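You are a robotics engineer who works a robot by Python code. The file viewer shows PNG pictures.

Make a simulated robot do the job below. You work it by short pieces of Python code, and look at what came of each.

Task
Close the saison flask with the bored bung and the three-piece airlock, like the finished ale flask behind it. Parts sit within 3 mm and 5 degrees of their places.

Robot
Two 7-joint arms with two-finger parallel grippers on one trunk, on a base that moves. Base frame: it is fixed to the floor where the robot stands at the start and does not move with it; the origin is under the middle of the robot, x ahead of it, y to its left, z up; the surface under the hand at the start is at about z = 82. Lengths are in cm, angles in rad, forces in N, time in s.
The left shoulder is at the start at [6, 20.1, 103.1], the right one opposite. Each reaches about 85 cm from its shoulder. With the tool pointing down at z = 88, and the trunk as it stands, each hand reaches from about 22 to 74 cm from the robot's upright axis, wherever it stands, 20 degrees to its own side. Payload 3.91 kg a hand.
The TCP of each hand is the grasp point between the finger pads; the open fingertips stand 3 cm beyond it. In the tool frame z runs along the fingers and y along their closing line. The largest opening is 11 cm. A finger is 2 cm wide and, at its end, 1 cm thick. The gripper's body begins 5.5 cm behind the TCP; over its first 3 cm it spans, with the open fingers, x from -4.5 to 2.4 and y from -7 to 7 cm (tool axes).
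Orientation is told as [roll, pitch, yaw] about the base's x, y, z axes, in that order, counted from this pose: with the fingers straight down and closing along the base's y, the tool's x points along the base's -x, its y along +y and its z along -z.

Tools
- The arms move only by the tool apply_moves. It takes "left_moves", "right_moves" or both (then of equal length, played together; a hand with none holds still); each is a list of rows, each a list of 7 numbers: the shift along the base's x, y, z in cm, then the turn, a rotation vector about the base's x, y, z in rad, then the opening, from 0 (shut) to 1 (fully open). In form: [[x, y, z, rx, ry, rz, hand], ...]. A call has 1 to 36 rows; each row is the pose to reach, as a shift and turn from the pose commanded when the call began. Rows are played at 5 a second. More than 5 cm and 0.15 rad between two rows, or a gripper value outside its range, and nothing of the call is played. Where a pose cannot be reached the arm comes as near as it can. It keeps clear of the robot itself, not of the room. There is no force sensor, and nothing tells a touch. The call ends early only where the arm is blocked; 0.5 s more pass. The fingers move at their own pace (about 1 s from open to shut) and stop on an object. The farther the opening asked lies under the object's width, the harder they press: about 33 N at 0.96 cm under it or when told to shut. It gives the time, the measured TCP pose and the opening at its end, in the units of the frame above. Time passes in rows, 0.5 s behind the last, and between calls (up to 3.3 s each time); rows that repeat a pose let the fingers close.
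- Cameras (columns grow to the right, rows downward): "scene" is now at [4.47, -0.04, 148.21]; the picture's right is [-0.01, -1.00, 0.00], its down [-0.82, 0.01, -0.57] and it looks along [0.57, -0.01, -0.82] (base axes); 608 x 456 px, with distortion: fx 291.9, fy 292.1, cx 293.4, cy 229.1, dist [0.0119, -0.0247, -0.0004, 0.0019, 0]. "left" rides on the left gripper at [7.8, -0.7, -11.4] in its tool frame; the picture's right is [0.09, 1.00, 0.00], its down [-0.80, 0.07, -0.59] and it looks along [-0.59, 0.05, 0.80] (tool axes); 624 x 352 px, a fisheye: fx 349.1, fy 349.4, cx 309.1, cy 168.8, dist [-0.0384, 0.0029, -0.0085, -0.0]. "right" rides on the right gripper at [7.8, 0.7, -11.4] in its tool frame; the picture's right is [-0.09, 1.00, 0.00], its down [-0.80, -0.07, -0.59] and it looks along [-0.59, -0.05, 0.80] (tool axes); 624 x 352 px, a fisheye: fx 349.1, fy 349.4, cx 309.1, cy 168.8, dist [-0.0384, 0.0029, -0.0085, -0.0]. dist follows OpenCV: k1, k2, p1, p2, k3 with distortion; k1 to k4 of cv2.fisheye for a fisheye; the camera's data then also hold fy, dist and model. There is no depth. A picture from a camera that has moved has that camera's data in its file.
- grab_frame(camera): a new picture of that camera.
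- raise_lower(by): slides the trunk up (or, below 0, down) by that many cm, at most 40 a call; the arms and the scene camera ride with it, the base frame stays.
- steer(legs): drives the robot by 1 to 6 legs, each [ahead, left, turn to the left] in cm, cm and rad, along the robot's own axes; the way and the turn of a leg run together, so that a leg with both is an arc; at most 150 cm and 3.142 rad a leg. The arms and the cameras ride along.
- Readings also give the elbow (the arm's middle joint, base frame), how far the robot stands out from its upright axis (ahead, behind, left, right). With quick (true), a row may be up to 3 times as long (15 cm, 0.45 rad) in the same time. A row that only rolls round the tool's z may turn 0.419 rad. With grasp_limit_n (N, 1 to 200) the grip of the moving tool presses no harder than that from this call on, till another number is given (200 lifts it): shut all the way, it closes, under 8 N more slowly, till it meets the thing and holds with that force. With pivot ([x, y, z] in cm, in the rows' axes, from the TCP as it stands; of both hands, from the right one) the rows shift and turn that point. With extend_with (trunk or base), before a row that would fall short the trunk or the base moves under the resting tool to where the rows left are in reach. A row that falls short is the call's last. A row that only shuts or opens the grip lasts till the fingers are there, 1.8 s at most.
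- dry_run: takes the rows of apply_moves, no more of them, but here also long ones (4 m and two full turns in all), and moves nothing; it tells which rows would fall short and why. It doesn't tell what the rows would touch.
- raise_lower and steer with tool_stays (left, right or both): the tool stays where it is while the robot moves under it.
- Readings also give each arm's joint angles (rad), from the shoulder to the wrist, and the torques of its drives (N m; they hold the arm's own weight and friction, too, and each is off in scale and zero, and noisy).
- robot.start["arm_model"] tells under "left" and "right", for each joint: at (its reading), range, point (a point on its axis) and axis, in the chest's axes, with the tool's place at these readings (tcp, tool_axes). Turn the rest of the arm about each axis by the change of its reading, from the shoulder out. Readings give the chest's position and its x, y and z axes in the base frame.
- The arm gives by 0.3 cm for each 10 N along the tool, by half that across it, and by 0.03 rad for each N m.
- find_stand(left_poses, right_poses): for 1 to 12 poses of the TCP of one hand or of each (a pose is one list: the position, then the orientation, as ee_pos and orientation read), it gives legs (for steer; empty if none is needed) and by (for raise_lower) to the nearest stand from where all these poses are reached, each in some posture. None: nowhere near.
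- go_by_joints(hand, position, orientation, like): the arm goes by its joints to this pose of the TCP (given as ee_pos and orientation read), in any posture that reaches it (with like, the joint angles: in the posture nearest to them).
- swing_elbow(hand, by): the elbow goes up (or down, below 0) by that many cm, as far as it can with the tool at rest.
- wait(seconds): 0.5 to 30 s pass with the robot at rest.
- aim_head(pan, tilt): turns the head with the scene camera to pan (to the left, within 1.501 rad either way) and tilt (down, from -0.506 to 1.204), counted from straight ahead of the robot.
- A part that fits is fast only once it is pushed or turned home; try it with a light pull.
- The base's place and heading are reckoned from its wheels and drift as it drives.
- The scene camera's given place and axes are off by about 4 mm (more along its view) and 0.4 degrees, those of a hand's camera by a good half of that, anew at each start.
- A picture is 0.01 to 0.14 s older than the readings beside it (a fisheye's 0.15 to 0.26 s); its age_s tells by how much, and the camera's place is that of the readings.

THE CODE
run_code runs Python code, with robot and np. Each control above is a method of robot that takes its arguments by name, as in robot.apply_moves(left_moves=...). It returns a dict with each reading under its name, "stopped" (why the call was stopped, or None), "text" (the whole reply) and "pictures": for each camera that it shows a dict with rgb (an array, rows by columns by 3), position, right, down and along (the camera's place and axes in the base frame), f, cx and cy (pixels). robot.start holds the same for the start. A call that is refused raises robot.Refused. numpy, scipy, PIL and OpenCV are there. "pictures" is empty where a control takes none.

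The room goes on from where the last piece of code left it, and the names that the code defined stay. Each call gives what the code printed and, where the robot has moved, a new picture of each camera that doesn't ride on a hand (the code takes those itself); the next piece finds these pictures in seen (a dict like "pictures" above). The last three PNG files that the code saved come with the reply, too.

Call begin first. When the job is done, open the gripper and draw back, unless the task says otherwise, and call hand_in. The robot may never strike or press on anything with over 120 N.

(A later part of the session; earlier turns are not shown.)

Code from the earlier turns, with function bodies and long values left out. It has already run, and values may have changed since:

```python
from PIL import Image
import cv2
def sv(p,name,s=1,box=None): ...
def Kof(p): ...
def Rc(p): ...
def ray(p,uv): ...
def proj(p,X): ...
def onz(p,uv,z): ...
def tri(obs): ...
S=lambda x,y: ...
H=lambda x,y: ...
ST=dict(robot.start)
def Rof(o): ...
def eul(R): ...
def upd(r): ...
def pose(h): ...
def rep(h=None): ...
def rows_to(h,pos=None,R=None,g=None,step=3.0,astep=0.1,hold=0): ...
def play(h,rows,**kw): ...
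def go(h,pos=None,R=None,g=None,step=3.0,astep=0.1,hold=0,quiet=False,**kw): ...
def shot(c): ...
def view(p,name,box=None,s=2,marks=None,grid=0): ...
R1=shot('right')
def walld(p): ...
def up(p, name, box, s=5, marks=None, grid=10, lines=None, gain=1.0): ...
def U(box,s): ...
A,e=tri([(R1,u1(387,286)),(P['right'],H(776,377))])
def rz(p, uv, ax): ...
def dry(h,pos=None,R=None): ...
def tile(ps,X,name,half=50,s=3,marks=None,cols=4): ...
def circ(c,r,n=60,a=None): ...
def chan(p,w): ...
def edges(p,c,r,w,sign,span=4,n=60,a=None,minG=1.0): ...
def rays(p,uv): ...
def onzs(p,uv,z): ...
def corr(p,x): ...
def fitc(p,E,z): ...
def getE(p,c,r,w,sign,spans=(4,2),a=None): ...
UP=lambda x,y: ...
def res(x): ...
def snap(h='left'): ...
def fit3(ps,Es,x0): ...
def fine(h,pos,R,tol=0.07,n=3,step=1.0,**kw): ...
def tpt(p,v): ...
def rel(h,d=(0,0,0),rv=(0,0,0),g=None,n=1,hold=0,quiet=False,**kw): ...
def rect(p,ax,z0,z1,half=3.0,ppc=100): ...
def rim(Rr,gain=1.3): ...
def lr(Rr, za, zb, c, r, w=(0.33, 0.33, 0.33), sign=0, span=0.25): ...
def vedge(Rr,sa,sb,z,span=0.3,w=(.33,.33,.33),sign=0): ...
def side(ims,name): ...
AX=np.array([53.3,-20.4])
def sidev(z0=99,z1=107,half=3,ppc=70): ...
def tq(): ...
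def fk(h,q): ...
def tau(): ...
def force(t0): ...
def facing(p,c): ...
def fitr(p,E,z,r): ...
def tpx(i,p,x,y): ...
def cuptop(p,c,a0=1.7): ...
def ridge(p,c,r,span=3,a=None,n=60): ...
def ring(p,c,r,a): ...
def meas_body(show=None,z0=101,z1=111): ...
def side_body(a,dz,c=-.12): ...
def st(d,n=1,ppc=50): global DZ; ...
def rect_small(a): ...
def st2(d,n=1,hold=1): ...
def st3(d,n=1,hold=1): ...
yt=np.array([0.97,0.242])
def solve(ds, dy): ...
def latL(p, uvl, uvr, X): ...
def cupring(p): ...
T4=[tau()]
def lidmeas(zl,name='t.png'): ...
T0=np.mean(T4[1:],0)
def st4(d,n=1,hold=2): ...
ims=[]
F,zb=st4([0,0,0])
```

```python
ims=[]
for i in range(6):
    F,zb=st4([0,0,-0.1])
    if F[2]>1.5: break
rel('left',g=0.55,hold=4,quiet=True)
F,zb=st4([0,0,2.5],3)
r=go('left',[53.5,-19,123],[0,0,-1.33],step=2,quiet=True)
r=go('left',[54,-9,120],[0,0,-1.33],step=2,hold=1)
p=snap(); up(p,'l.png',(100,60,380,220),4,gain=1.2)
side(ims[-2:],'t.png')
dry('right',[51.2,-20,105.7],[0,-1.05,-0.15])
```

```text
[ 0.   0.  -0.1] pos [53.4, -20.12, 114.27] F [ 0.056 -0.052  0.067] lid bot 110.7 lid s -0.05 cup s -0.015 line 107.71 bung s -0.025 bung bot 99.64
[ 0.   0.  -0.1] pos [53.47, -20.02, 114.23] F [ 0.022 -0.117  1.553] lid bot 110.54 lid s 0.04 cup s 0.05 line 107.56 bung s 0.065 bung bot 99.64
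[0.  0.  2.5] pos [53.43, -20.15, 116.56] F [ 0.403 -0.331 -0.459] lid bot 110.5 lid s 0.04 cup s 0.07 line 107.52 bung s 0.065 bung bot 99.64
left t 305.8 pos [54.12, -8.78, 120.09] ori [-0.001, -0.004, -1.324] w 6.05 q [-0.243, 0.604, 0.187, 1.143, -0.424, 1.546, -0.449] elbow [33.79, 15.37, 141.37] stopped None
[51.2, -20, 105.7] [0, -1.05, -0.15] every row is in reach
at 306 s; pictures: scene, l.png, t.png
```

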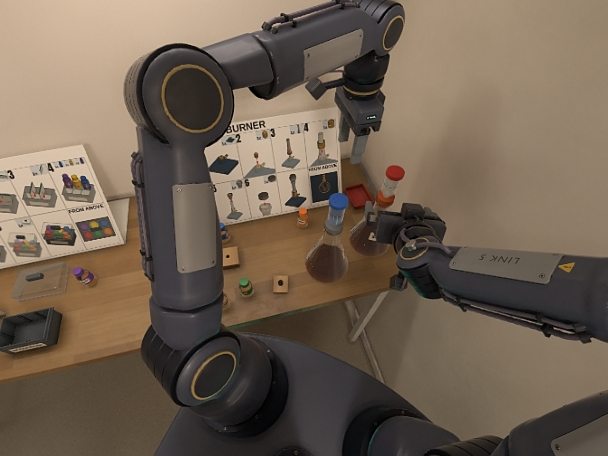

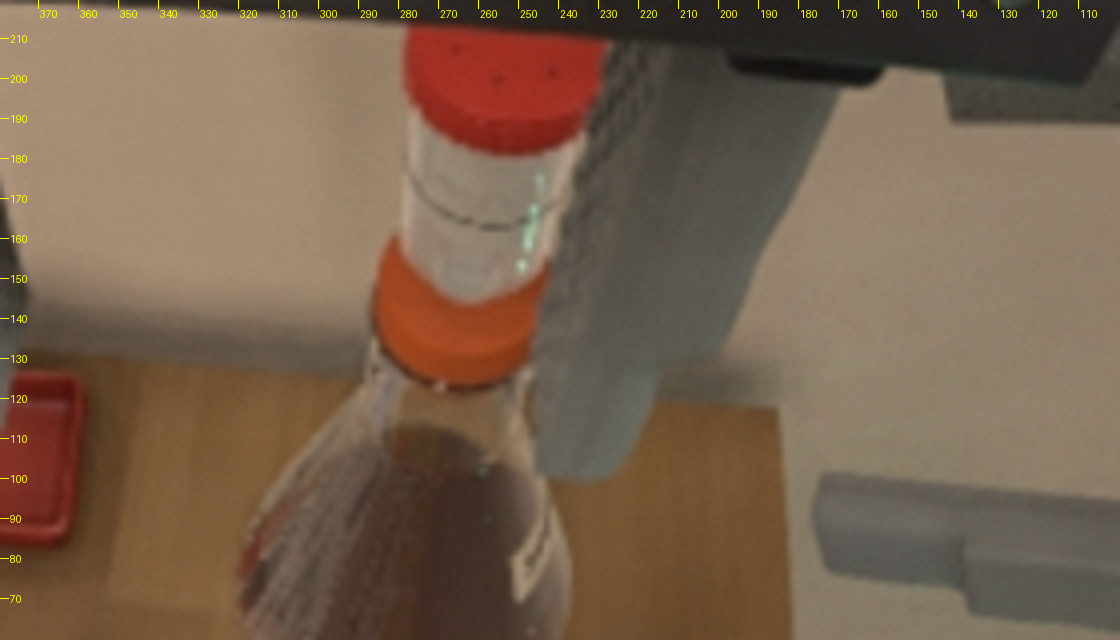

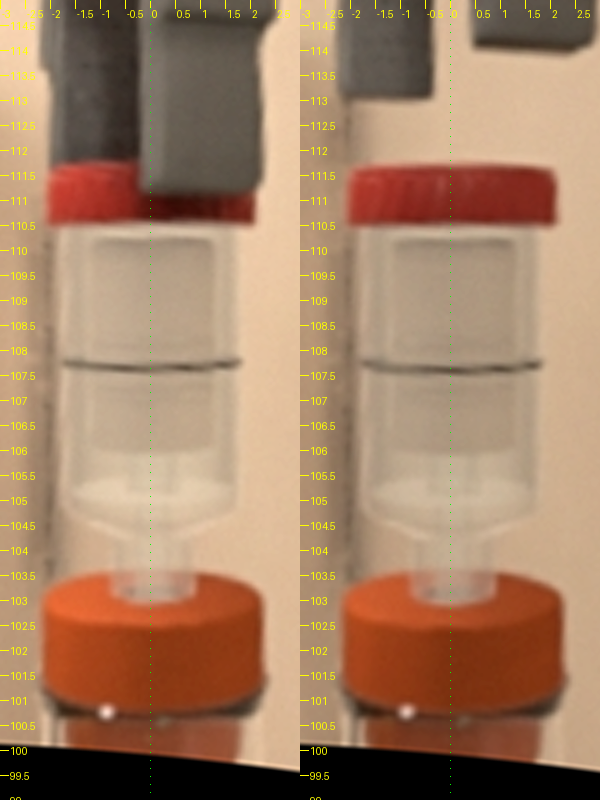

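```python
r=go('left',[52.5,-9,121],[0,0,-1.4],g=1.0,step=2,hold=1,quiet=True)
RO=[0,-1.05,-0.15]
for pos in ([43.5,-18.9,109],[45.5,-19.2,107.6],[47.5,-19.5,107.6]):
    r=go('right',pos,RO,g=0.6,step=1,hold=2); w=walld(ST['right_elbow']); print(w)
    if w<12.8:
        r=upd(robot.swing_elbow(hand='right',by=0.7)); rep('right'); print(walld(ST['right_elbow']))
q=snap('right'); up(q,'r.png',(170,0,450,220),4,gain=1.2)
p=snap(); up(p,'l.png',(100,40,380,220),4,gain=1.2)
```

```text
right t 308.3 pos [43.48, -18.88, 108.92] ori [0.002, -1.046, -0.148] w 6.61 q [-0.503, 0.504, 0.044, 2.239, -2.454, 0.661, 2.417] elbow [9.78, -26.81, 144.06] stopped None
14.1066
right t 309.5 pos [45.63, -19.12, 107.55] ori [0.005, -1.056, -0.16] w 6.61 q [-0.468, 0.585, 0.054, 2.183, -2.503, 0.688, 2.447] elbow [12.46, -26.83, 142.89] stopped None
13.454680000000002
right t 310.3 pos [47.29, -19.62, 107.76] ori [0.003, -1.044, -0.148] w 6.61 q [-0.454, 0.604, 0.045, 2.117, -2.496, 0.63, 2.41] elbow [12.99, -27.01, 142.66] stopped None
13.154639999999997
at 310 s; pictures: scene, r.png, l.png
```

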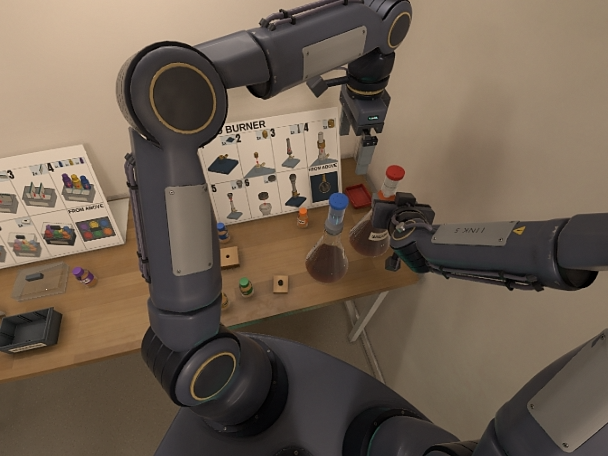

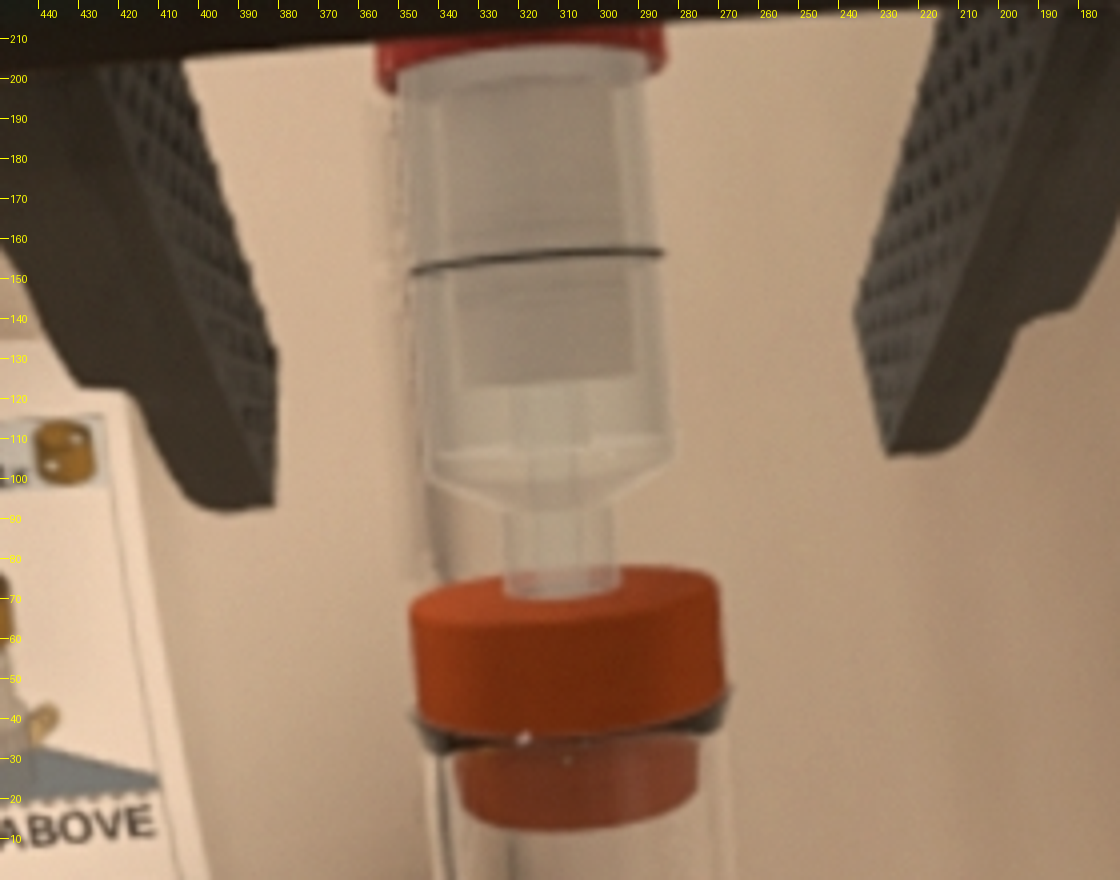

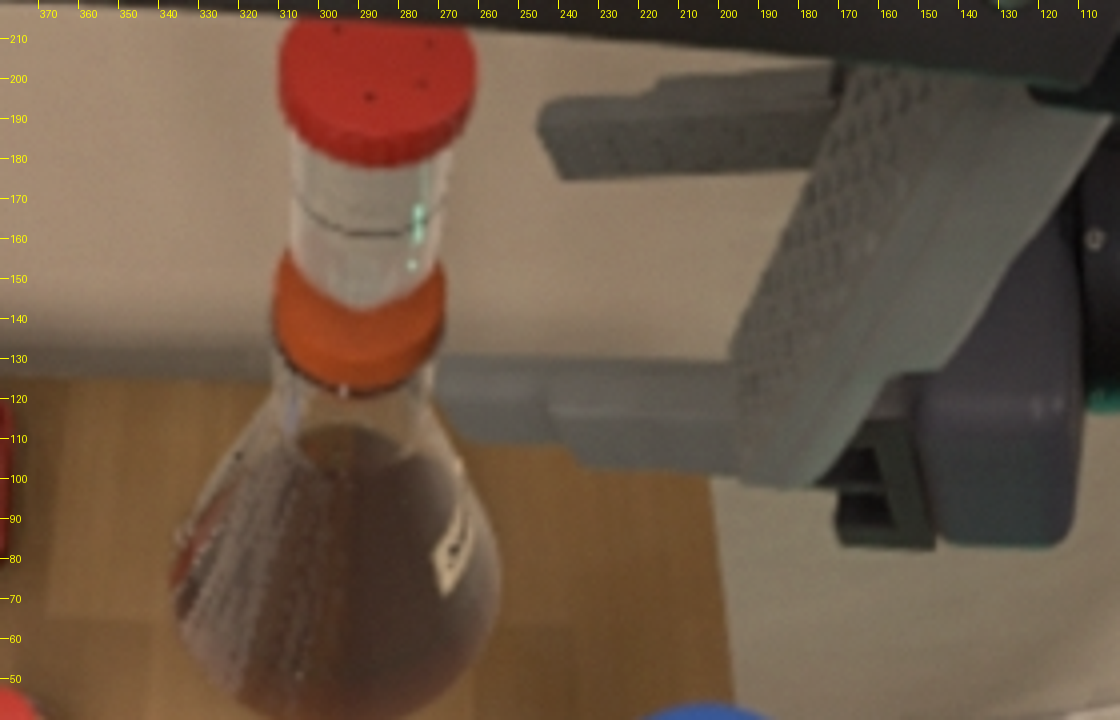

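```python
hR=np.array([np.cos(-.15),np.sin(-.15)]); yR=np.array([-hR[1],hR[0]])
print(proj(q,[tpt(q,[1,sy*3.3,3]) for sy in (1,-1)]))
def rmeas(q,w,uL,uR):
    b=rect(q,AX,99,111,3,100); s,wd=lr(b,102.0,102.9,0,2.2,sign=1,span=.45)
    D=np.linalg.norm(AX-q['position'][:2])*4.39/wd
    h=(AX+b['rt']*s-q['position'][:2]); h/=np.linalg.norm(h); B=q['position'][:2]+h*D
    # lower finger corners from their pixels and the known opening
    d=rays(q,[uL,uR]); t=w/((d[0]-d[1])@q['Rt'][:,1]); C=q['position']+d*t; Cm=C.mean(0)
    print('bung',B,wd,'corners mid',Cm,'fk',tpt(q,[1,0,3]),'to go: ahead',(B-Cm[:2])@hR,'left',(B-Cm[:2])@yR,'top',vedge(b,s-1.9,s-1.5,103.3,.5,w=(1,-1,0),sign=1))
    return B,Cm
B,Cm=rmeas(q,6.61,(381,93),(227.5,105.5))
dl=float(np.clip((B-Cm[:2])@yR,-.6,.6))
d=hR*3.6+yR*dl
rel('right',[d[0],d[1],-0.6],n=6,hold=2); print(walld(ST['right_elbow']))
q=snap('right'); up(q,'r.png',(170,0,450,220),4,gain=1.2)
p=snap(); up(p,'l.png',(180,60,380,220),5,gain=1.2)
B,Cm=rmeas(q,6.61,(381,93),(227.5,105.5))
```

```text
[[377.33   98.416]
 [234.383 109.861]]
bung [ 53.09  -20.311] 4.44 corners mid [ 48.298 -19.733 105.249] fk [ 49.359 -19.919 105.387] to go: ahead 4.823977345618126 left 0.14432237275932122 top 103.46
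right t 312.0 pos [50.87, -19.93, 107.14] ori [0.002, -1.045, -0.146] w 6.61 q [-0.456, 0.679, 0.017, 1.993, -2.492, 0.578, 2.391] elbow [15.03, -26.47, 141.61] stopped None
13.198080000000001
bung [ 52.885 -20.273] 4.51 corners mid [ 51.833 -20.099 104.739] fk [ 52.941 -20.229 104.769] to go: ahead 1.0659589353074845 left -0.014803992846748862 top 103.45
at 312 s; pictures: scene, r.png, l.png
```

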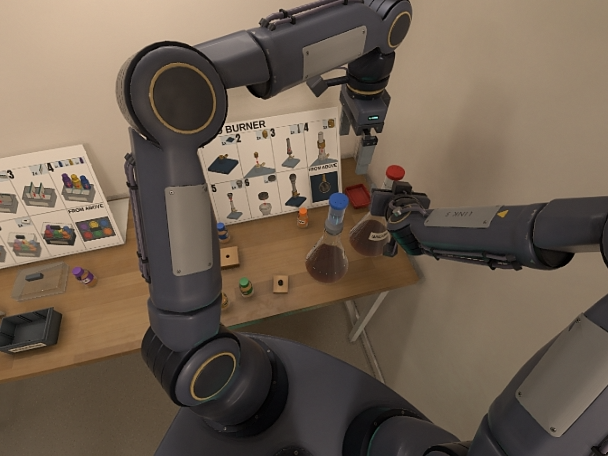

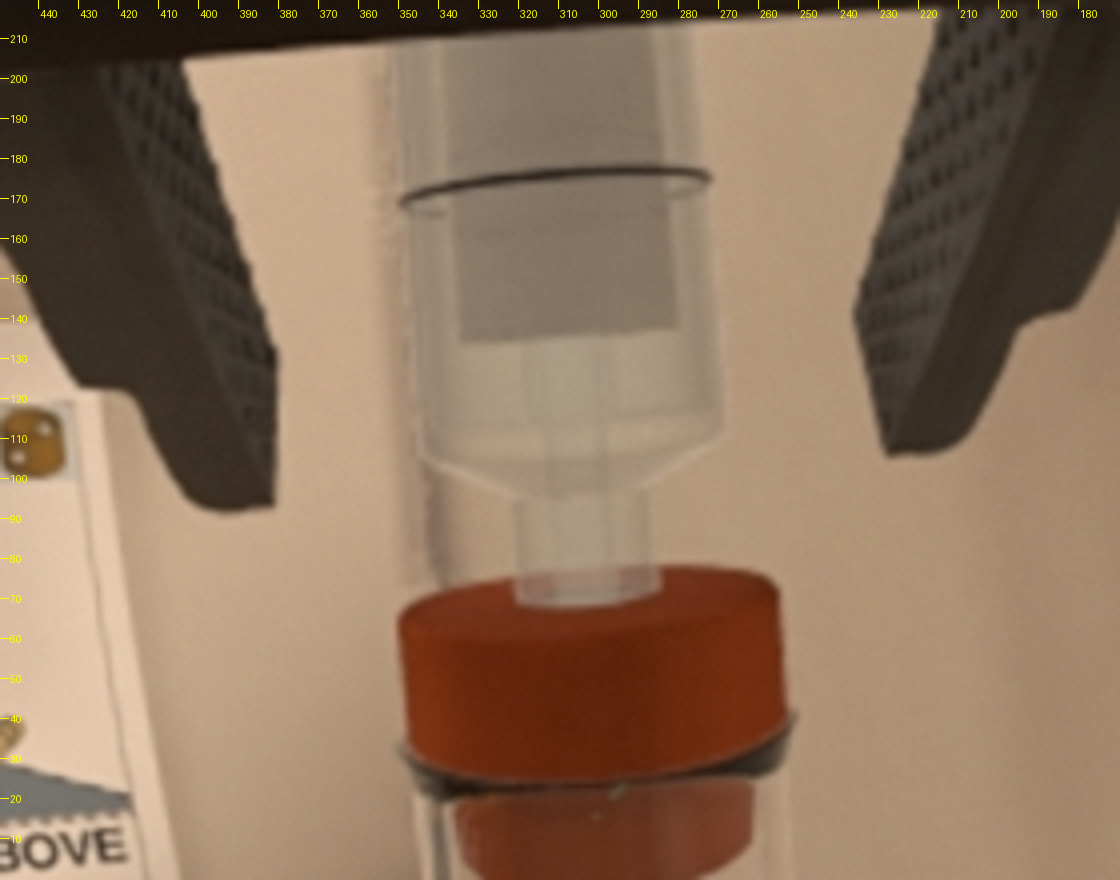

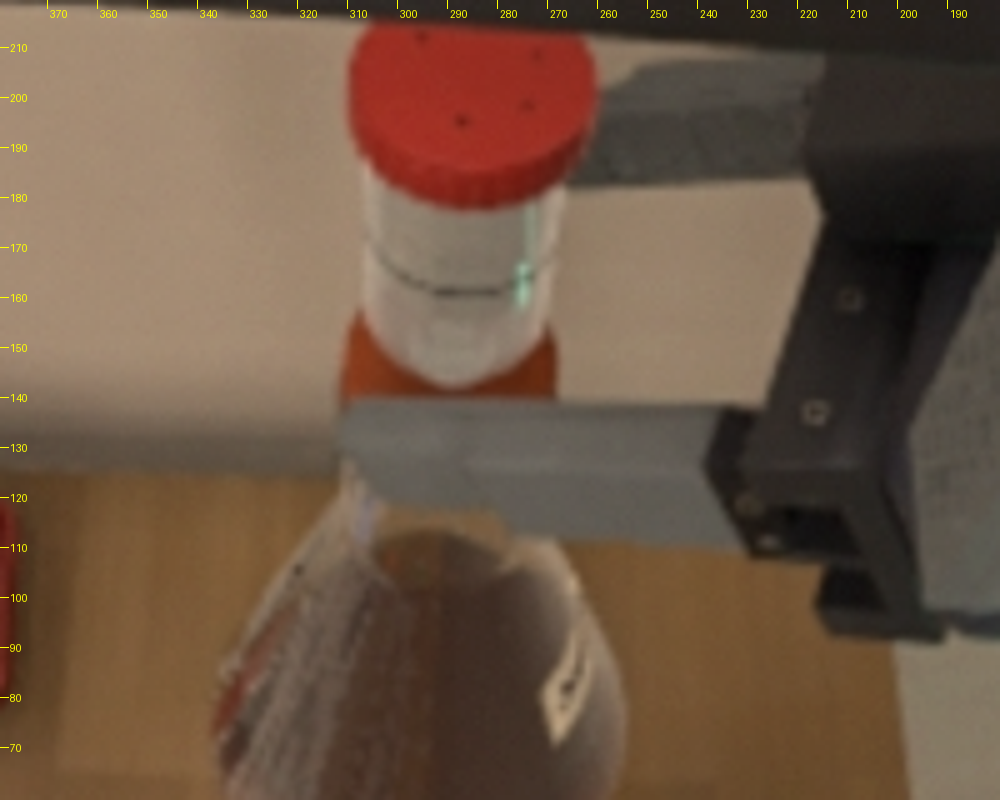

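```python
tp,Rt=pose('right')
print('left cam sees tip upper corner at (311.5,139); fk gives',proj(p,[tp+Rt@np.array(v) for v in ([-1,3.3,3],[-1,4.3,3],[1,3.3,3])]),'bung centre',proj(p,[53.3,-20.3,103.68]))
d=hR*0.3
rel('right',[d[0],d[1],-0.5],n=2,hold=2)
def tauR(): return np.array(ST['right_joint torques'])
def forceR(t0):
    tcp,J=fk('right',ST['right_joint angles']); d=tauR()-t0
    W=np.array([1/.35,1/.35,1/.2,1/.2,1/.15,1/.15,1/.1])
    return -np.linalg.lstsq(J*W[:,None],d*W,rcond=None)[0]
TR=[tauR()]
rel('right',g=0.39,hold=4); TR.append(tauR())
q=snap('right'); up(q,'r.png',(220,10,400,200),5,gain=1.3)
p=snap(); up(p,'l.png',(180,60,380,220),5,gain=1.2)
```

```text
left cam sees tip upper corner at (311.5,139); fk gives [[309.147 138.621]
 [313.624 129.52 ]
 [299.003 125.138]] bung centre [[290.231 148.03 ]]
right t 312.9 pos [51.22, -19.97, 106.56] ori [0.002, -1.045, -0.146] w 6.61 q [-0.445, 0.696, 0.024, 1.984, -2.508, 0.586, 2.4] elbow [15.76, -26.58, 141.0] stopped None
right t 314.9 pos [51.24, -20.0, 106.59] ori [0.001, -1.045, -0.148] w 4.3 q [-0.445, 0.696, 0.023, 1.984, -2.506, 0.583, 2.398] elbow [15.98, -26.51, 141.38] stopped None
at 315 s; pictures: scene, r.png, l.png
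```

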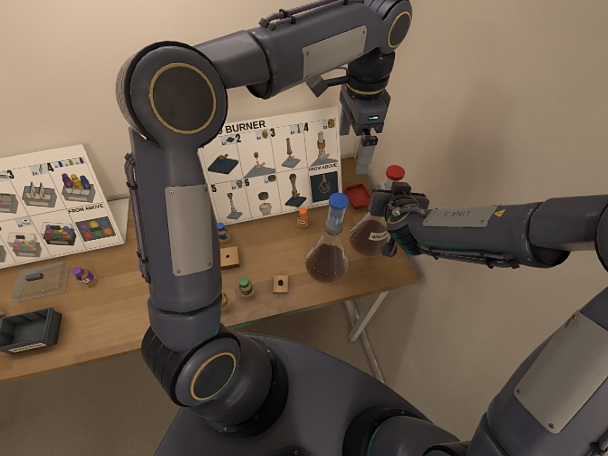

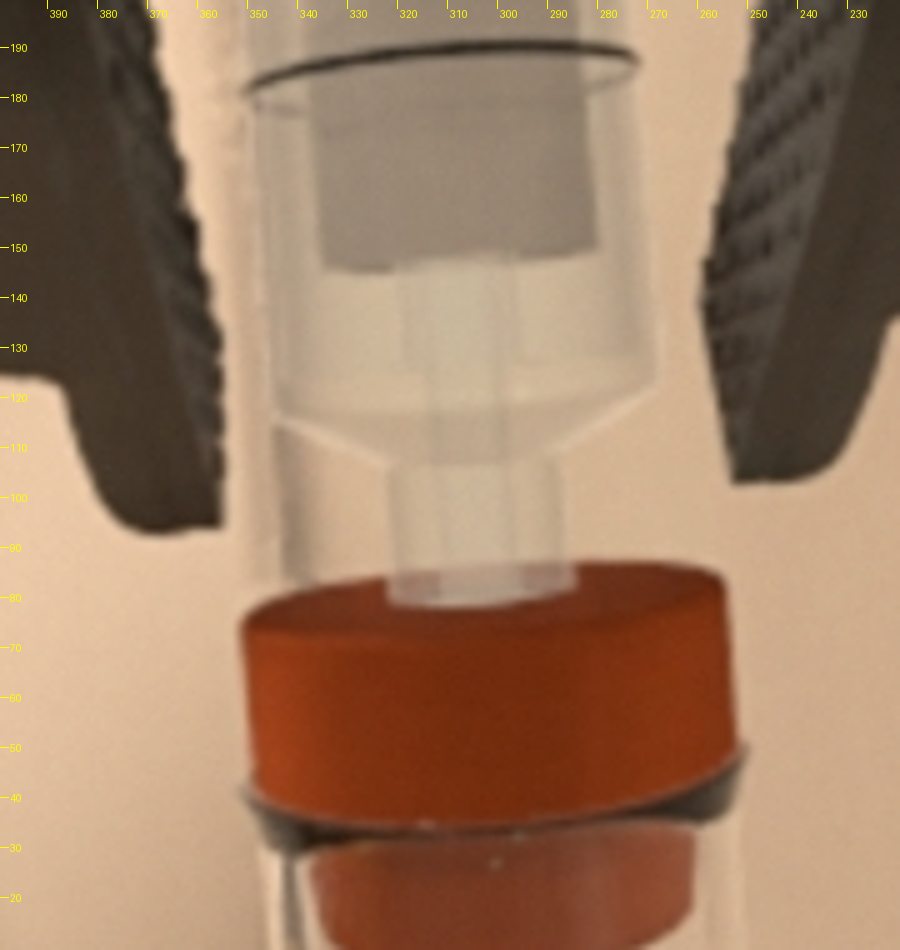

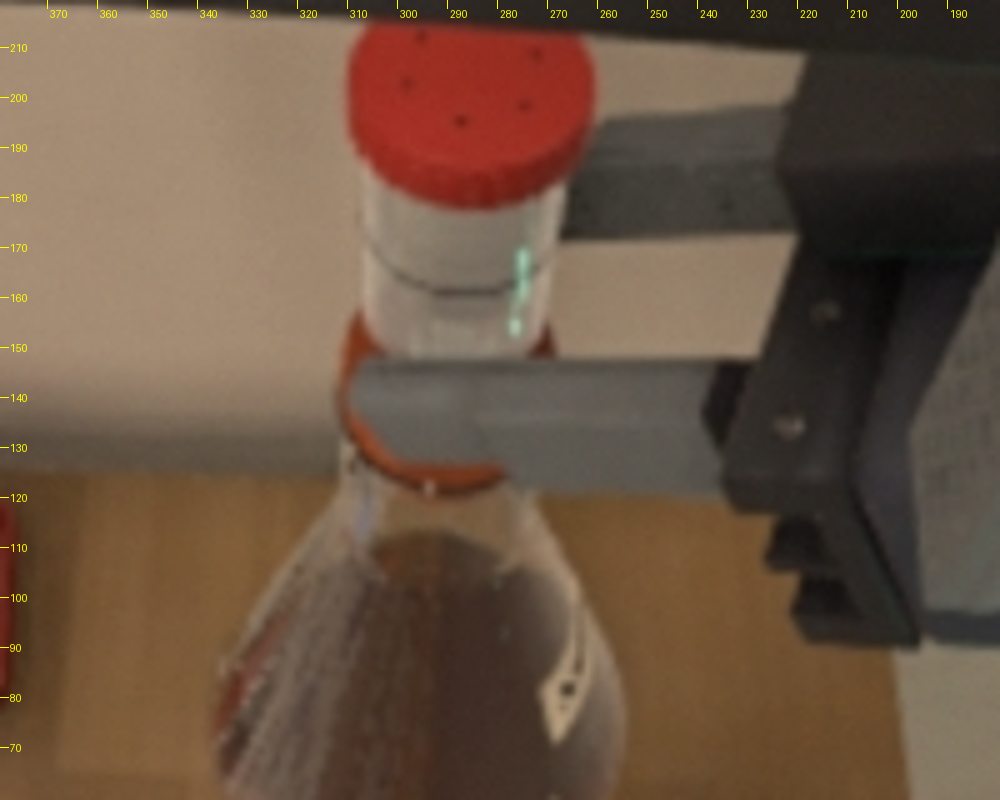

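```python
d=yR*0.03
rel('right',[d[0],d[1],-0.2],g=0.337,hold=5); TR.append(tauR()); TR0=np.mean(TR,0); print(forceR(TR0))
ims=[]
def st5(d,n=1,hold=2):
    rel('right',d,n=n,hold=hold,quiet=True); F=forceR(TR0); q=shot('right')
    ims.append(Image.fromarray(np.clip(q['rgb']*1.4,0,255).astype(np.uint8)).crop((230,10,380,200)).rotate(180).resize((375,475),Image.BICUBIC))
    print(np.round(d,3),'pos',ST['right_ee_pos'],'w',ST['right_gripper_width'],'F',F,'wall',round(walld(ST['right_elbow']),1))
    return F
F=st5([0,0,-0.3])
for i in range(8):
    d=np.clip(F[:2]*0.015,-.06,.06) if F[2]>3 else np.zeros(2)
    F=st5([float(d[0]),float(d[1]),-0.15])
    if F[2]>9 or np.hypot(*F[:2])>4 or ST['right_ee_pos'][2]<105.2: break
side(ims[-4:],'t.png')
```

```text
right t 316.2 pos [51.28, -20.03, 106.5] ori [0.001, -1.043, -0.148] w 3.71 q [-0.442, 0.7, 0.024, 1.983, -2.51, 0.585, 2.4] elbow [15.89, -26.58, 140.89] stopped None
[ 0.781  0.34  -0.324]
[ 0.   0.  -0.3] pos [51.24, -19.94, 106.07] w 3.71 F [ 1.503 -0.162 -1.211] wall 12.9
[ 0.    0.   -0.15] pos [51.26, -20.03, 106.07] w 3.71 F [-0.779 -0.018  0.375] wall 13.1
[ 0.    0.   -0.15] pos [51.27, -20.05, 106.03] w 3.71 F [ 0.315 -0.221  1.33 ] wall 12.5
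[ 0.    0.   -0.15] pos [51.39, -20.02, 105.93] w 3.71 F [-0.18  -0.164  4.542] wall 12.6
[-0.003 -0.002 -0.15 ] pos [51.43, -20.02, 105.91] w 3.71 F [-0.161 -0.399  7.696] wall 12.6
[-0.002 -0.006 -0.15 ] pos [51.41, -20.02, 105.89] w 3.71 F [ 1.736 -0.432  9.699] wall 12.4
at 321 s; pictures: scene, t.png
```

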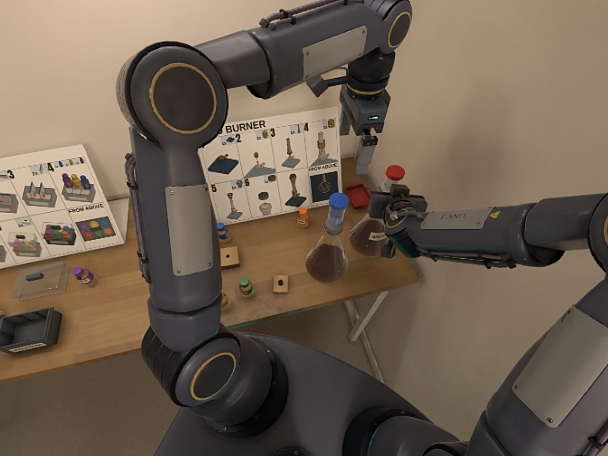

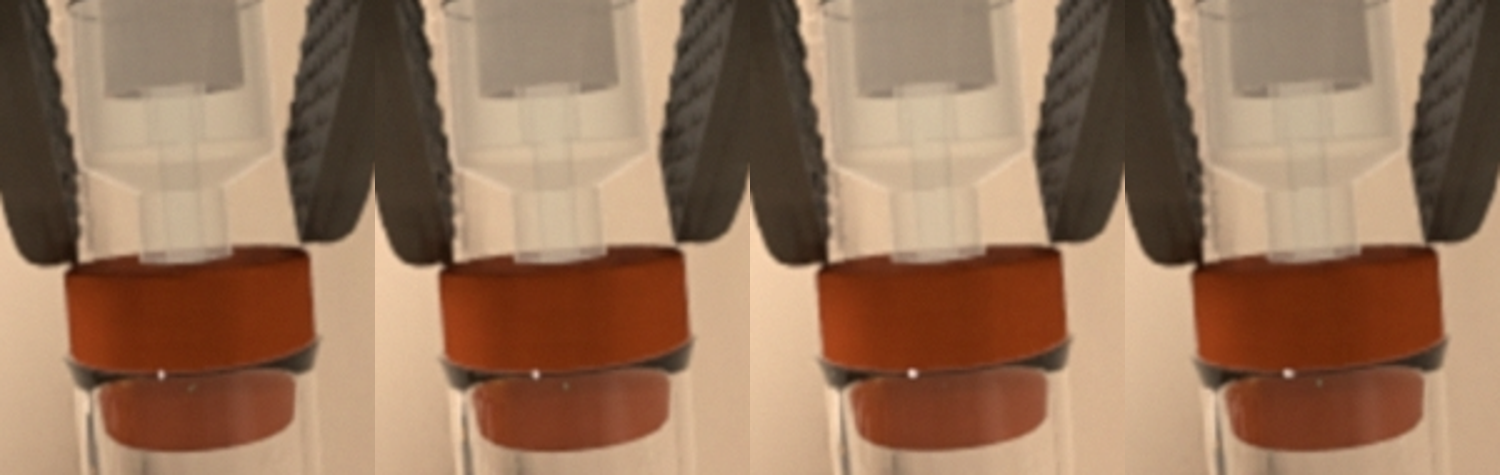

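```python
ims=[]
for i in range(9):
    d=np.clip(F[:2]*0.015,-.06,.06)
    F=st5([float(d[0]),float(d[1]),-0.17])
    if F[2]>24 or np.hypot(*F[:2])>5 or ST['right_ee_pos'][2]<105.3: break
F=st5([0,0,0],hold=3)
side(ims[-4:],'t.png'); ims=[]
for i in range(14):
    d=np.clip(F[:2]*0.015,-.06,.06)
    F=st5([float(d[0]),float(d[1]),0.2])
    if F[2]<1.5: break
F=st5([0,0,0.6],2)
side(ims[-4:],'t2.png')
```

```text
[ 0.026 -0.006 -0.17 ] pos [51.41, -20.01, 105.88] w 3.71 F [ 0.388  0.192 13.508] wall 12.3
[ 0.006  0.003 -0.17 ] pos [51.38, -19.84, 105.87] w 3.71 F [ 0.846 -0.876 16.738] wall 12.5
[ 0.013 -0.013 -0.17 ] pos [51.42, -19.83, 105.86] w 3.71 F [ 0.781 -0.052 18.643] wall 11.9
[ 0.012 -0.001 -0.17 ] pos [51.54, -19.96, 105.83] w 3.72 F [ 0.352  1.234 21.92 ] wall 12.0
[ 0.005  0.019 -0.17 ] pos [51.53, -19.94, 105.82] w 3.71 F [ 0.378 -0.168 24.11 ] wall 12.0
[0 0 0] pos [51.52, -19.94, 105.82] w 3.71 F [ 0.18  -0.125 24.3  ] wall 12.0
[ 0.003 -0.002  0.2  ] pos [51.54, -19.96, 105.83] w 3.72 F [ 0.057  1.23  21.616] wall 12.0
[0.001 0.018 0.2  ] pos [51.52, -19.97, 105.84] w 3.71 F [ 1.115  0.264 18.687] wall 12.2
[0.017 0.004 0.2  ] pos [51.42, -19.8, 105.88] w 3.71 F [-0.962  0.023 15.572] wall 12.3
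[-0.014  0.     0.2  ] pos [51.34, -19.88, 105.87] w 3.71 F [-0.789 -0.021 12.142] wall 12.4
[-0.012 -0.     0.2  ] pos [51.32, -19.86, 105.9] w 3.71 F [1.336 0.136 7.553] wall 12.6
[0.02  0.002 0.2  ] pos [51.37, -19.87, 105.92] w 3.71 F [ 0.193 -0.029  3.863] wall 12.3
[ 0.003 -0.     0.2  ] pos [51.46, -20.04, 105.91] w 3.71 F [ 0.483  0.176 -0.203] wall 12.6
[0.  0.  0.6] pos [51.43, -20.0, 106.59] w 3.71 F [-0.591 -0.195  0.451] wall 12.6
at 331 s; pictures: scene, t.png, t2.png
```

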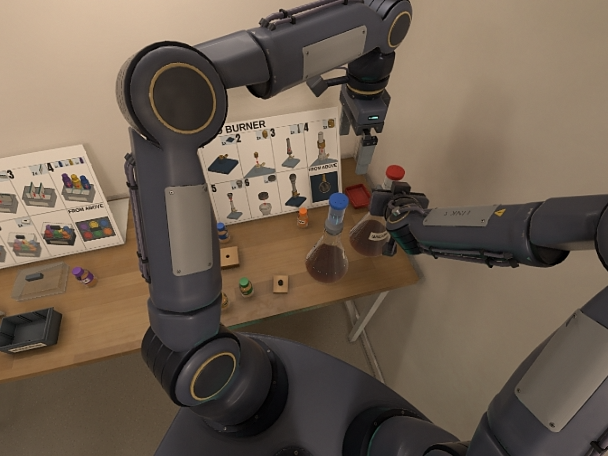

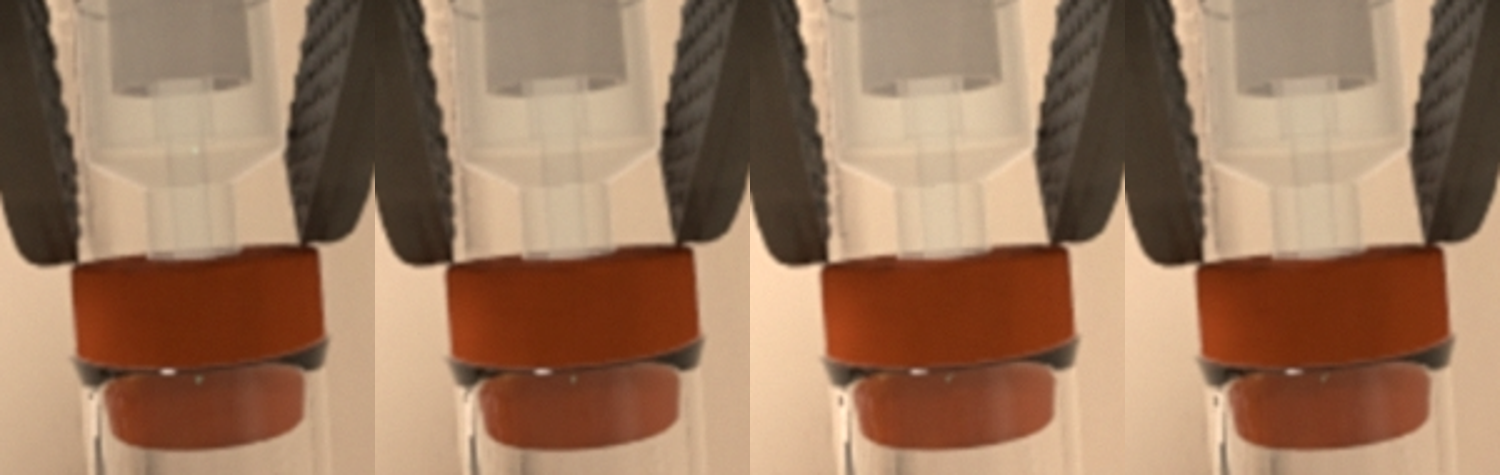

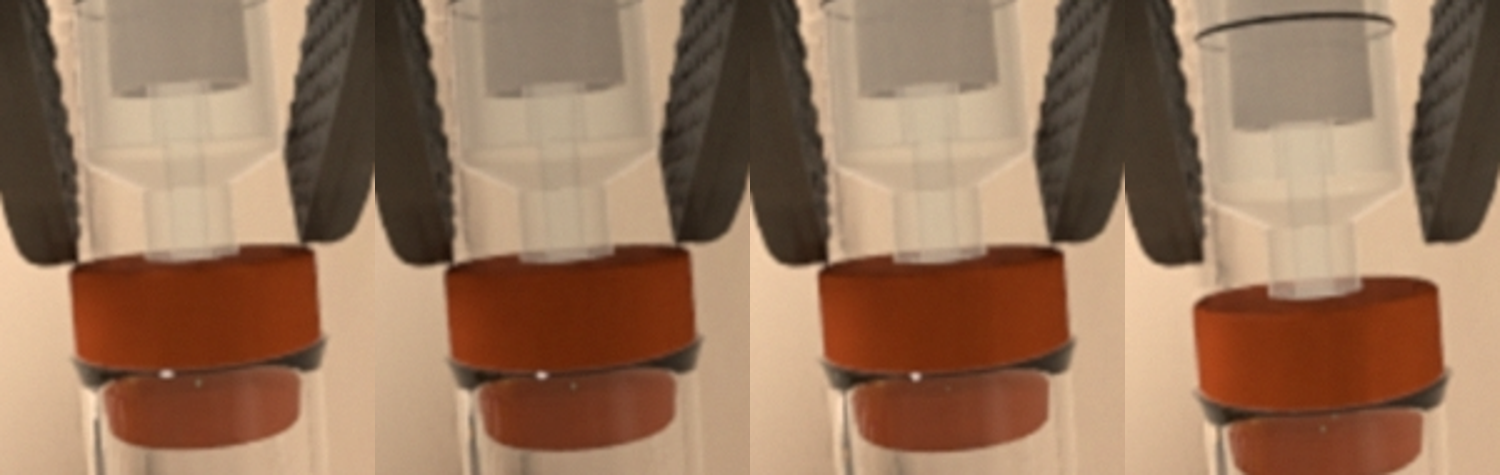

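```python
rel('right',g=0.65,hold=4,quiet=True)
r=go('right',[46,-19.2,107.5],RO,step=1,quiet=True)
r=go('right',[41.6,-18.6,108.3],[0,-1.04,-0.15],g=1.0,step=1,hold=3); print(walld(ST['right_elbow']))
Q0=snap('right')
r=go('left',[53.3,-20.2,121],[0,0,-1.33],g=0.55,step=2,quiet=True)
r=go('left',[53.3,-20.2,116.5],[0,0,-1.33],step=1,hold=2)
r=go('left',[53.3,-20.2,114.1],[0,0,-1.33],step=.7,hold=3); T5=[tau()]
p=snap(); up(p,'l.png',(240,40,380,180),5,gain=1.3)
a=sidev(99,114,ppc=70); rim(a).save('t.png')
```

```text
right t 336.0 pos [41.54, -18.65, 108.22] ori [0.001, -1.039, -0.146] w 10.99 q [-0.492, 0.489, 0.066, 2.309, -2.471, 0.705, 2.449] elbow [9.25, -27.06, 144.11] stopped None
13.98868
left t 339.4 pos [53.28, -20.19, 116.34] ori [0.001, 0.001, -1.326] w 6.0 q [-0.386, 0.897, 0.213, 0.866, -0.468, 1.578, -0.323] elbow [36.33, 6.19, 136.55] stopped None
left t 340.9 pos [53.23, -20.3, 114.03] ori [-0.001, 0.001, -1.336] w 6.0 q [-0.368, 0.904, 0.209, 0.927, -0.469, 1.513, -0.319] elbow [36.72, 6.32, 136.17] stopped None
at 341 s; pictures: scene, l.png, t.png
```

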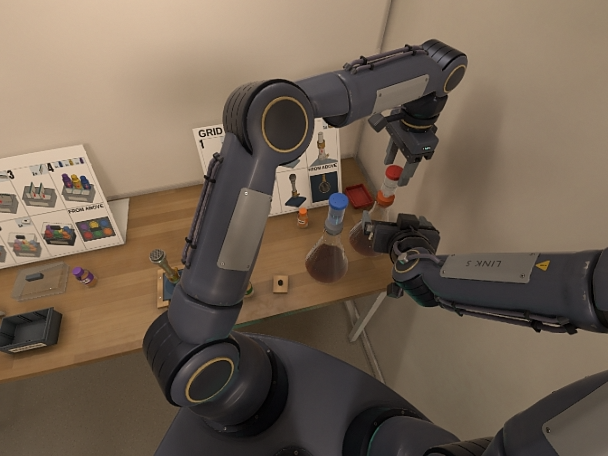

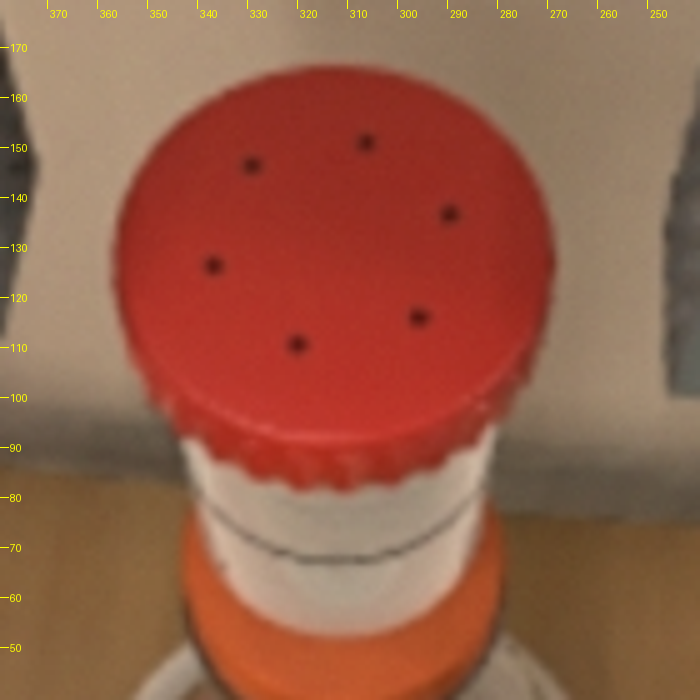

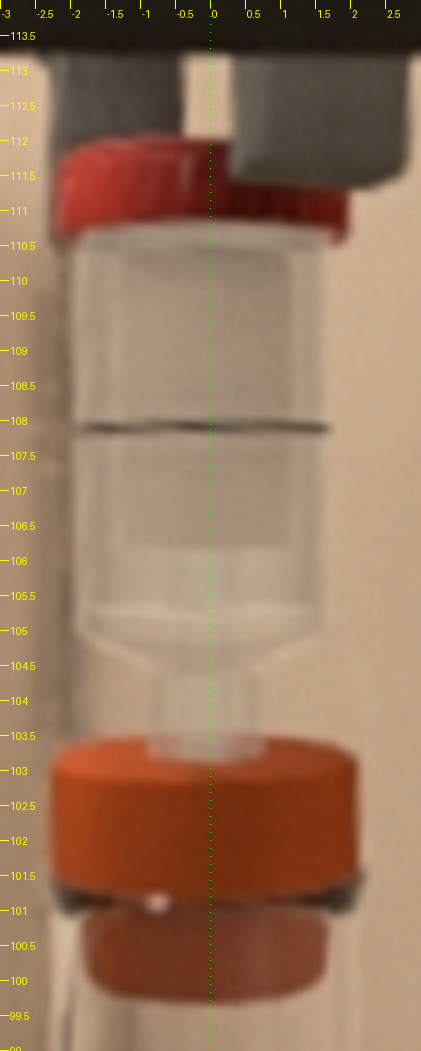

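```python
d=yt*0.06
rel('left',[d[0],d[1],0],g=0.41,hold=5,quiet=True); T5.append(tau()); T0=np.mean(T5,0)
p=snap(); up(p,'l.png',(240,40,380,180),4,gain=1.3)
rel('left',g=0.0,hold=10,grasp_limit_n=10); F=force(T0); print(F)
ims=[]
def st6(d,n=1,hold=2):
    rel('left',d,n=n,hold=hold,quiet=True); F=force(T0); a=sidev(99,113,ppc=100); ims.append(rim(dict(im=cv2.resize(a['im'],None,fx=.5,fy=.5,interpolation=cv2.INTER_AREA),s=a['s'],z=a['z'],ppc=50)))
    zb=vedge(a,-1.0,0.0,110.9,.5,w=(0,1,0),sign=1); bb=vedge(a,-1,1,99.8,.45,w=(0,1,0),sign=1)
    print(np.round(d,3),'pos',ST['left_ee_pos'],'F',F,'lid bot',zb,'line',vedge(a,-1,1,107.9,.4,sign=1),'bung bot',bb,'lip',vedge(a,-2.05,-1.85,101.0,.25,sign=1),'cup s',lr(a,108.3,110,-.1,1.75,w=(1,0,0),sign=1,span=.2)[0],'bung s',lr(a,101.9,102.6,-.1,2.15,sign=1)[0])
    return F,zb,bb
F,zb0,bb0=st6([0,0,0])
for i in range(7):
    F,zb,bb=st6([0,0,0.07])
    if F[2]<-2.8 or zb>zb0+0.1: break
F,zb,bb=st6([0,0,0])
side(ims[-4:],'t.png')
```

```text
left t 345.9 pos [53.28, -20.29, 114.08] ori [0.001, 0.004, -1.335] w 4.0 q [-0.37, 0.906, 0.208, 0.922, -0.471, 1.518, -0.319] elbow [36.75, 6.29, 136.65] stopped None
[ 0.032 -0.095 -0.513]
[0 0 0] pos [53.28, -20.29, 114.08] F [ 0.055 -0.07  -0.43 ] lid bot 110.84 line 107.83 bung bot 99.69 lip 100.95 cup s -0.075 bung s -0.08
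[0.   0.   0.07] pos [53.28, -20.29, 114.08] F [-0.011 -0.004 -0.422] lid bot 110.85 line 107.83 bung bot 99.69 lip 100.95 cup s -0.065 bung s -0.08
[0.   0.   0.07] pos [53.4, -20.26, 114.04] F [-0.433  1.203 -3.011] lid bot 110.87 line 107.84 bung bot 99.69 lip 100.96 cup s -0.045 bung s -0.055
[0 0 0] pos [53.4, -20.27, 114.04] F [-0.299  1.269 -3.646] lid bot 110.85 line 107.83 bung bot 99.69 lip 100.95 cup s -0.025 bung s -0.045
at 349 s; pictures: scene, l.png, t.png
```

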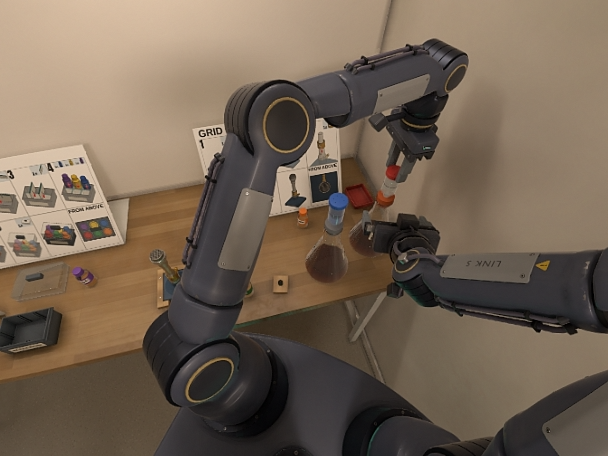

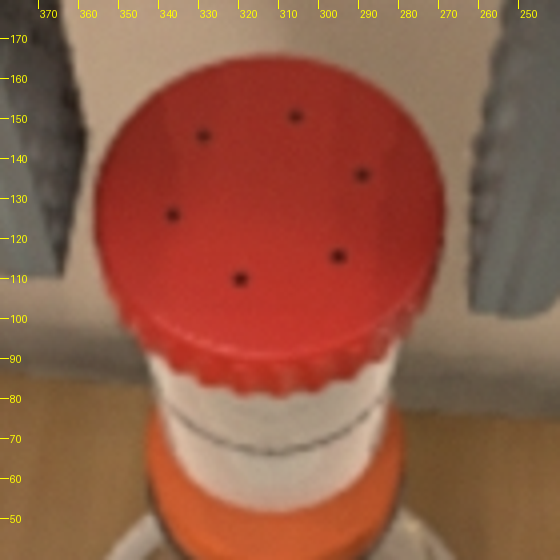

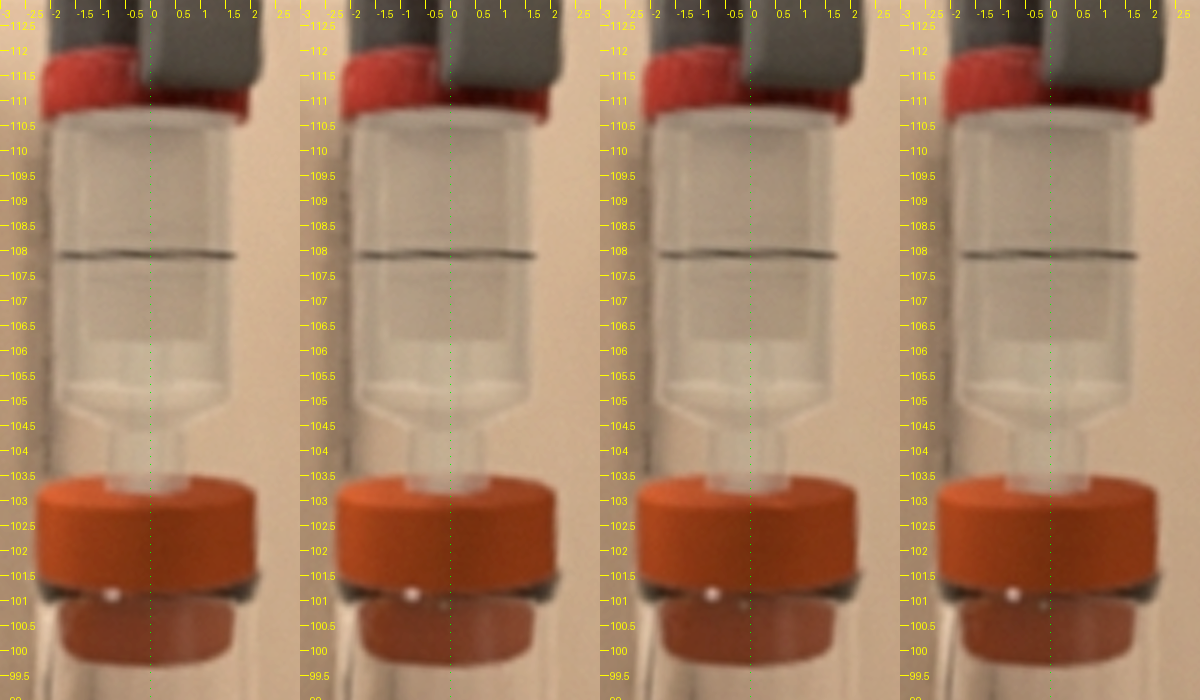

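```python
ims=[]
F,zb,bb=st6([0,0.02,-0.13])
rel('left',g=0.45,hold=5,quiet=True); print(force(T0)); T5=[tau()]
r=upd(robot.wait(seconds=25)); T5.append(tau())
p=snap(); up(p,'l.png',(240,40,380,180),4,gain=1.3)
rel('left',g=0.0,hold=12,grasp_limit_n=10); F=force(T0); print(F)
F,zb0,bb0=st6([0,0,0])
for i in range(7):
    F,zb,bb=st6([0,0,0.07])
    if F[2]<-2.5 or zb>zb0+0.1: break
F,zb,bb=st6([0,0,0])
side(ims[-4:],'t.png')
```

```text
[ 0.    0.02 -0.13] pos [53.35, -20.23, 114.04] F [ 1.471  0.13  -0.969] lid bot 110.87 line 107.84 bung bot 99.69 lip 100.95 cup s -0.055 bung s -0.065
[-0.101  0.067  0.235]
left t 380.2 pos [53.22, -20.24, 114.12] ori [0.004, 0.001, -1.335] w 3.98 q [-0.372, 0.901, 0.208, 0.93, -0.469, 1.511, -0.316] elbow [36.5, 6.19, 136.66] stopped None
[ 1.911  0.82  -0.232]
[0 0 0] pos [53.22, -20.24, 114.12] F [ 1.897  0.824 -0.373] lid bot 110.88 line 107.85 bung bot 99.68 lip 100.95 cup s -0.015 bung s -0.03
[0.   0.   0.07] pos [53.22, -20.24, 114.12] F [ 1.862  0.73  -0.207] lid bot 110.88 line 107.85 bung bot 99.68 lip 100.94 cup s -0.015 bung s -0.03
[0.   0.   0.07] pos [53.26, -20.21, 114.05] F [ 1.155  0.304 -3.128] lid bot 110.88 line 107.86 bung bot 99.69 lip 100.97 cup s -0.055 bung s -0.06
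[0 0 0] pos [53.26, -20.21, 114.05] F [ 0.95   0.195 -4.036] lid bot 110.87 line 107.84 bung bot 99.68 lip 100.93 cup s -0.05 bung s -0.07
at 383 s; pictures: scene, l.png, t.png
```

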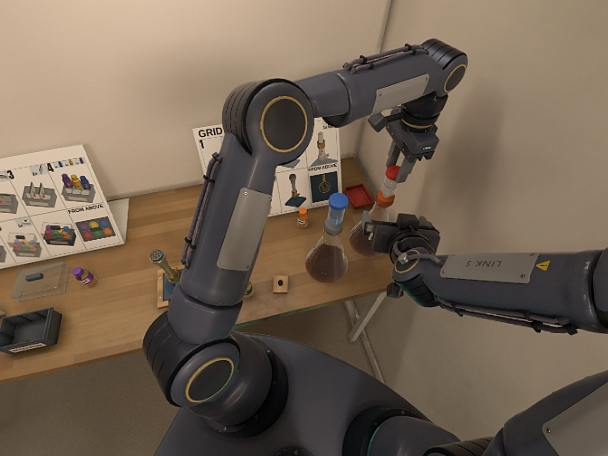

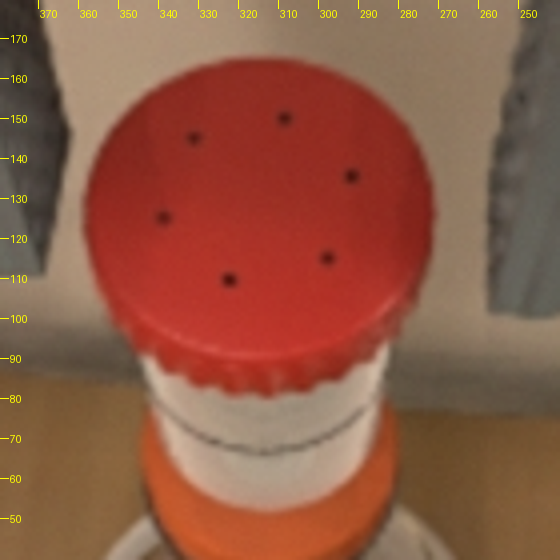

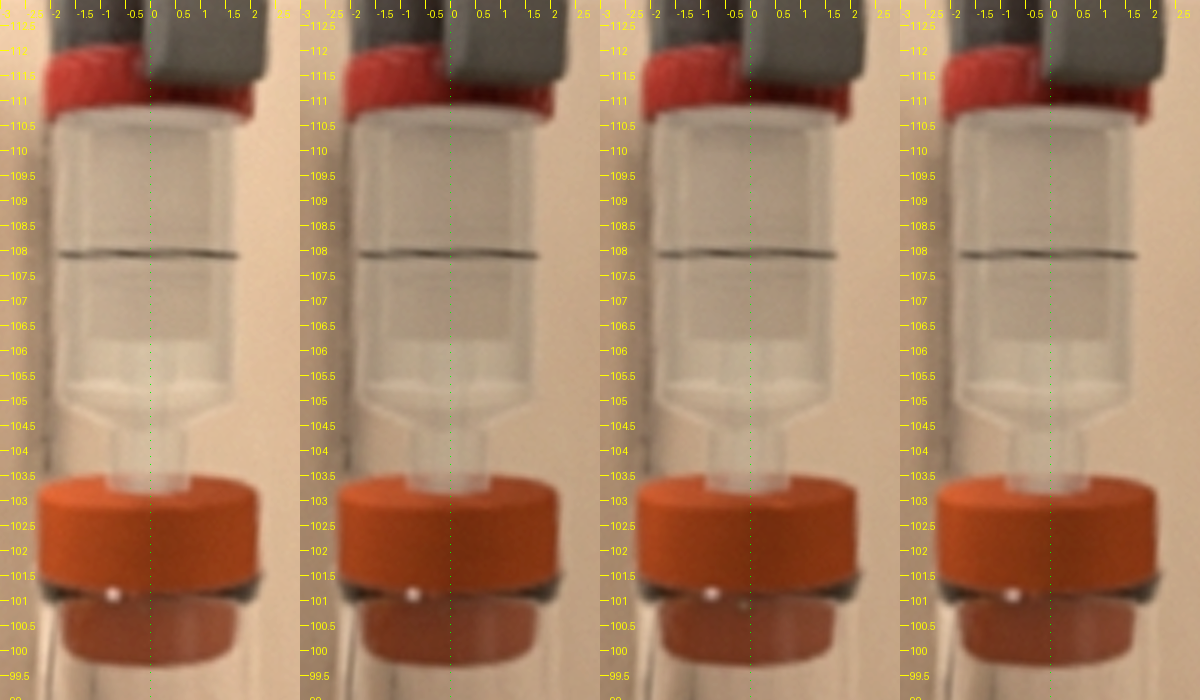

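```python
ims=[]
F,zb,bb=st6([0.01,0,-0.13])
rel('left',g=0.7,hold=5,quiet=True)
r=go('left',[53.3,-20,121],[0,0,-1.33],step=1.5,quiet=True)
r=go('left',[56.5,-8,121],[0,0,-1.6],step=2,quiet=True)
d=dry('left',[56.5,-9,116.5],[0,-0.5,-1.85])
if 'every row' in d['text']:
    r=go('left',[56.5,-9,116.5],[0,-0.5,-1.85],step=1.5,astep=0.07,hold=2)
p=snap(); q=snap('right')
a=rect(q,AX,99,113,ppc=70); b=rect(p,AX,99,113,ppc=70); c=rect(R1,A,101.5,113,ppc=70)
side([rim(a),rim(b,1.5),rim(c)],'t.png'); print(a['rt'],b['rt'])
```

```text
[ 0.01  0.   -0.13] pos [53.22, -20.18, 114.06] F [ 1.723 -0.393 -0.946] lid bot 110.87 line 107.83 bung bot 99.67 lip 100.93 cup s -0.06 bung s -0.07
[56.5, -9, 116.5] [0, -0.5, -1.85] every row is in reach
left t 392.2 pos [56.4, -9.13, 116.41] ori [0.006, -0.496, -1.855] w 7.66 q [0.161, 0.585, 0.443, 1.29, -0.126, 1.211, -1.196] elbow [36.67, 22.28, 138.96] stopped None
[-0.175 -0.984] [-0.971  0.238]
at 392 s; pictures: scene, t.png
```

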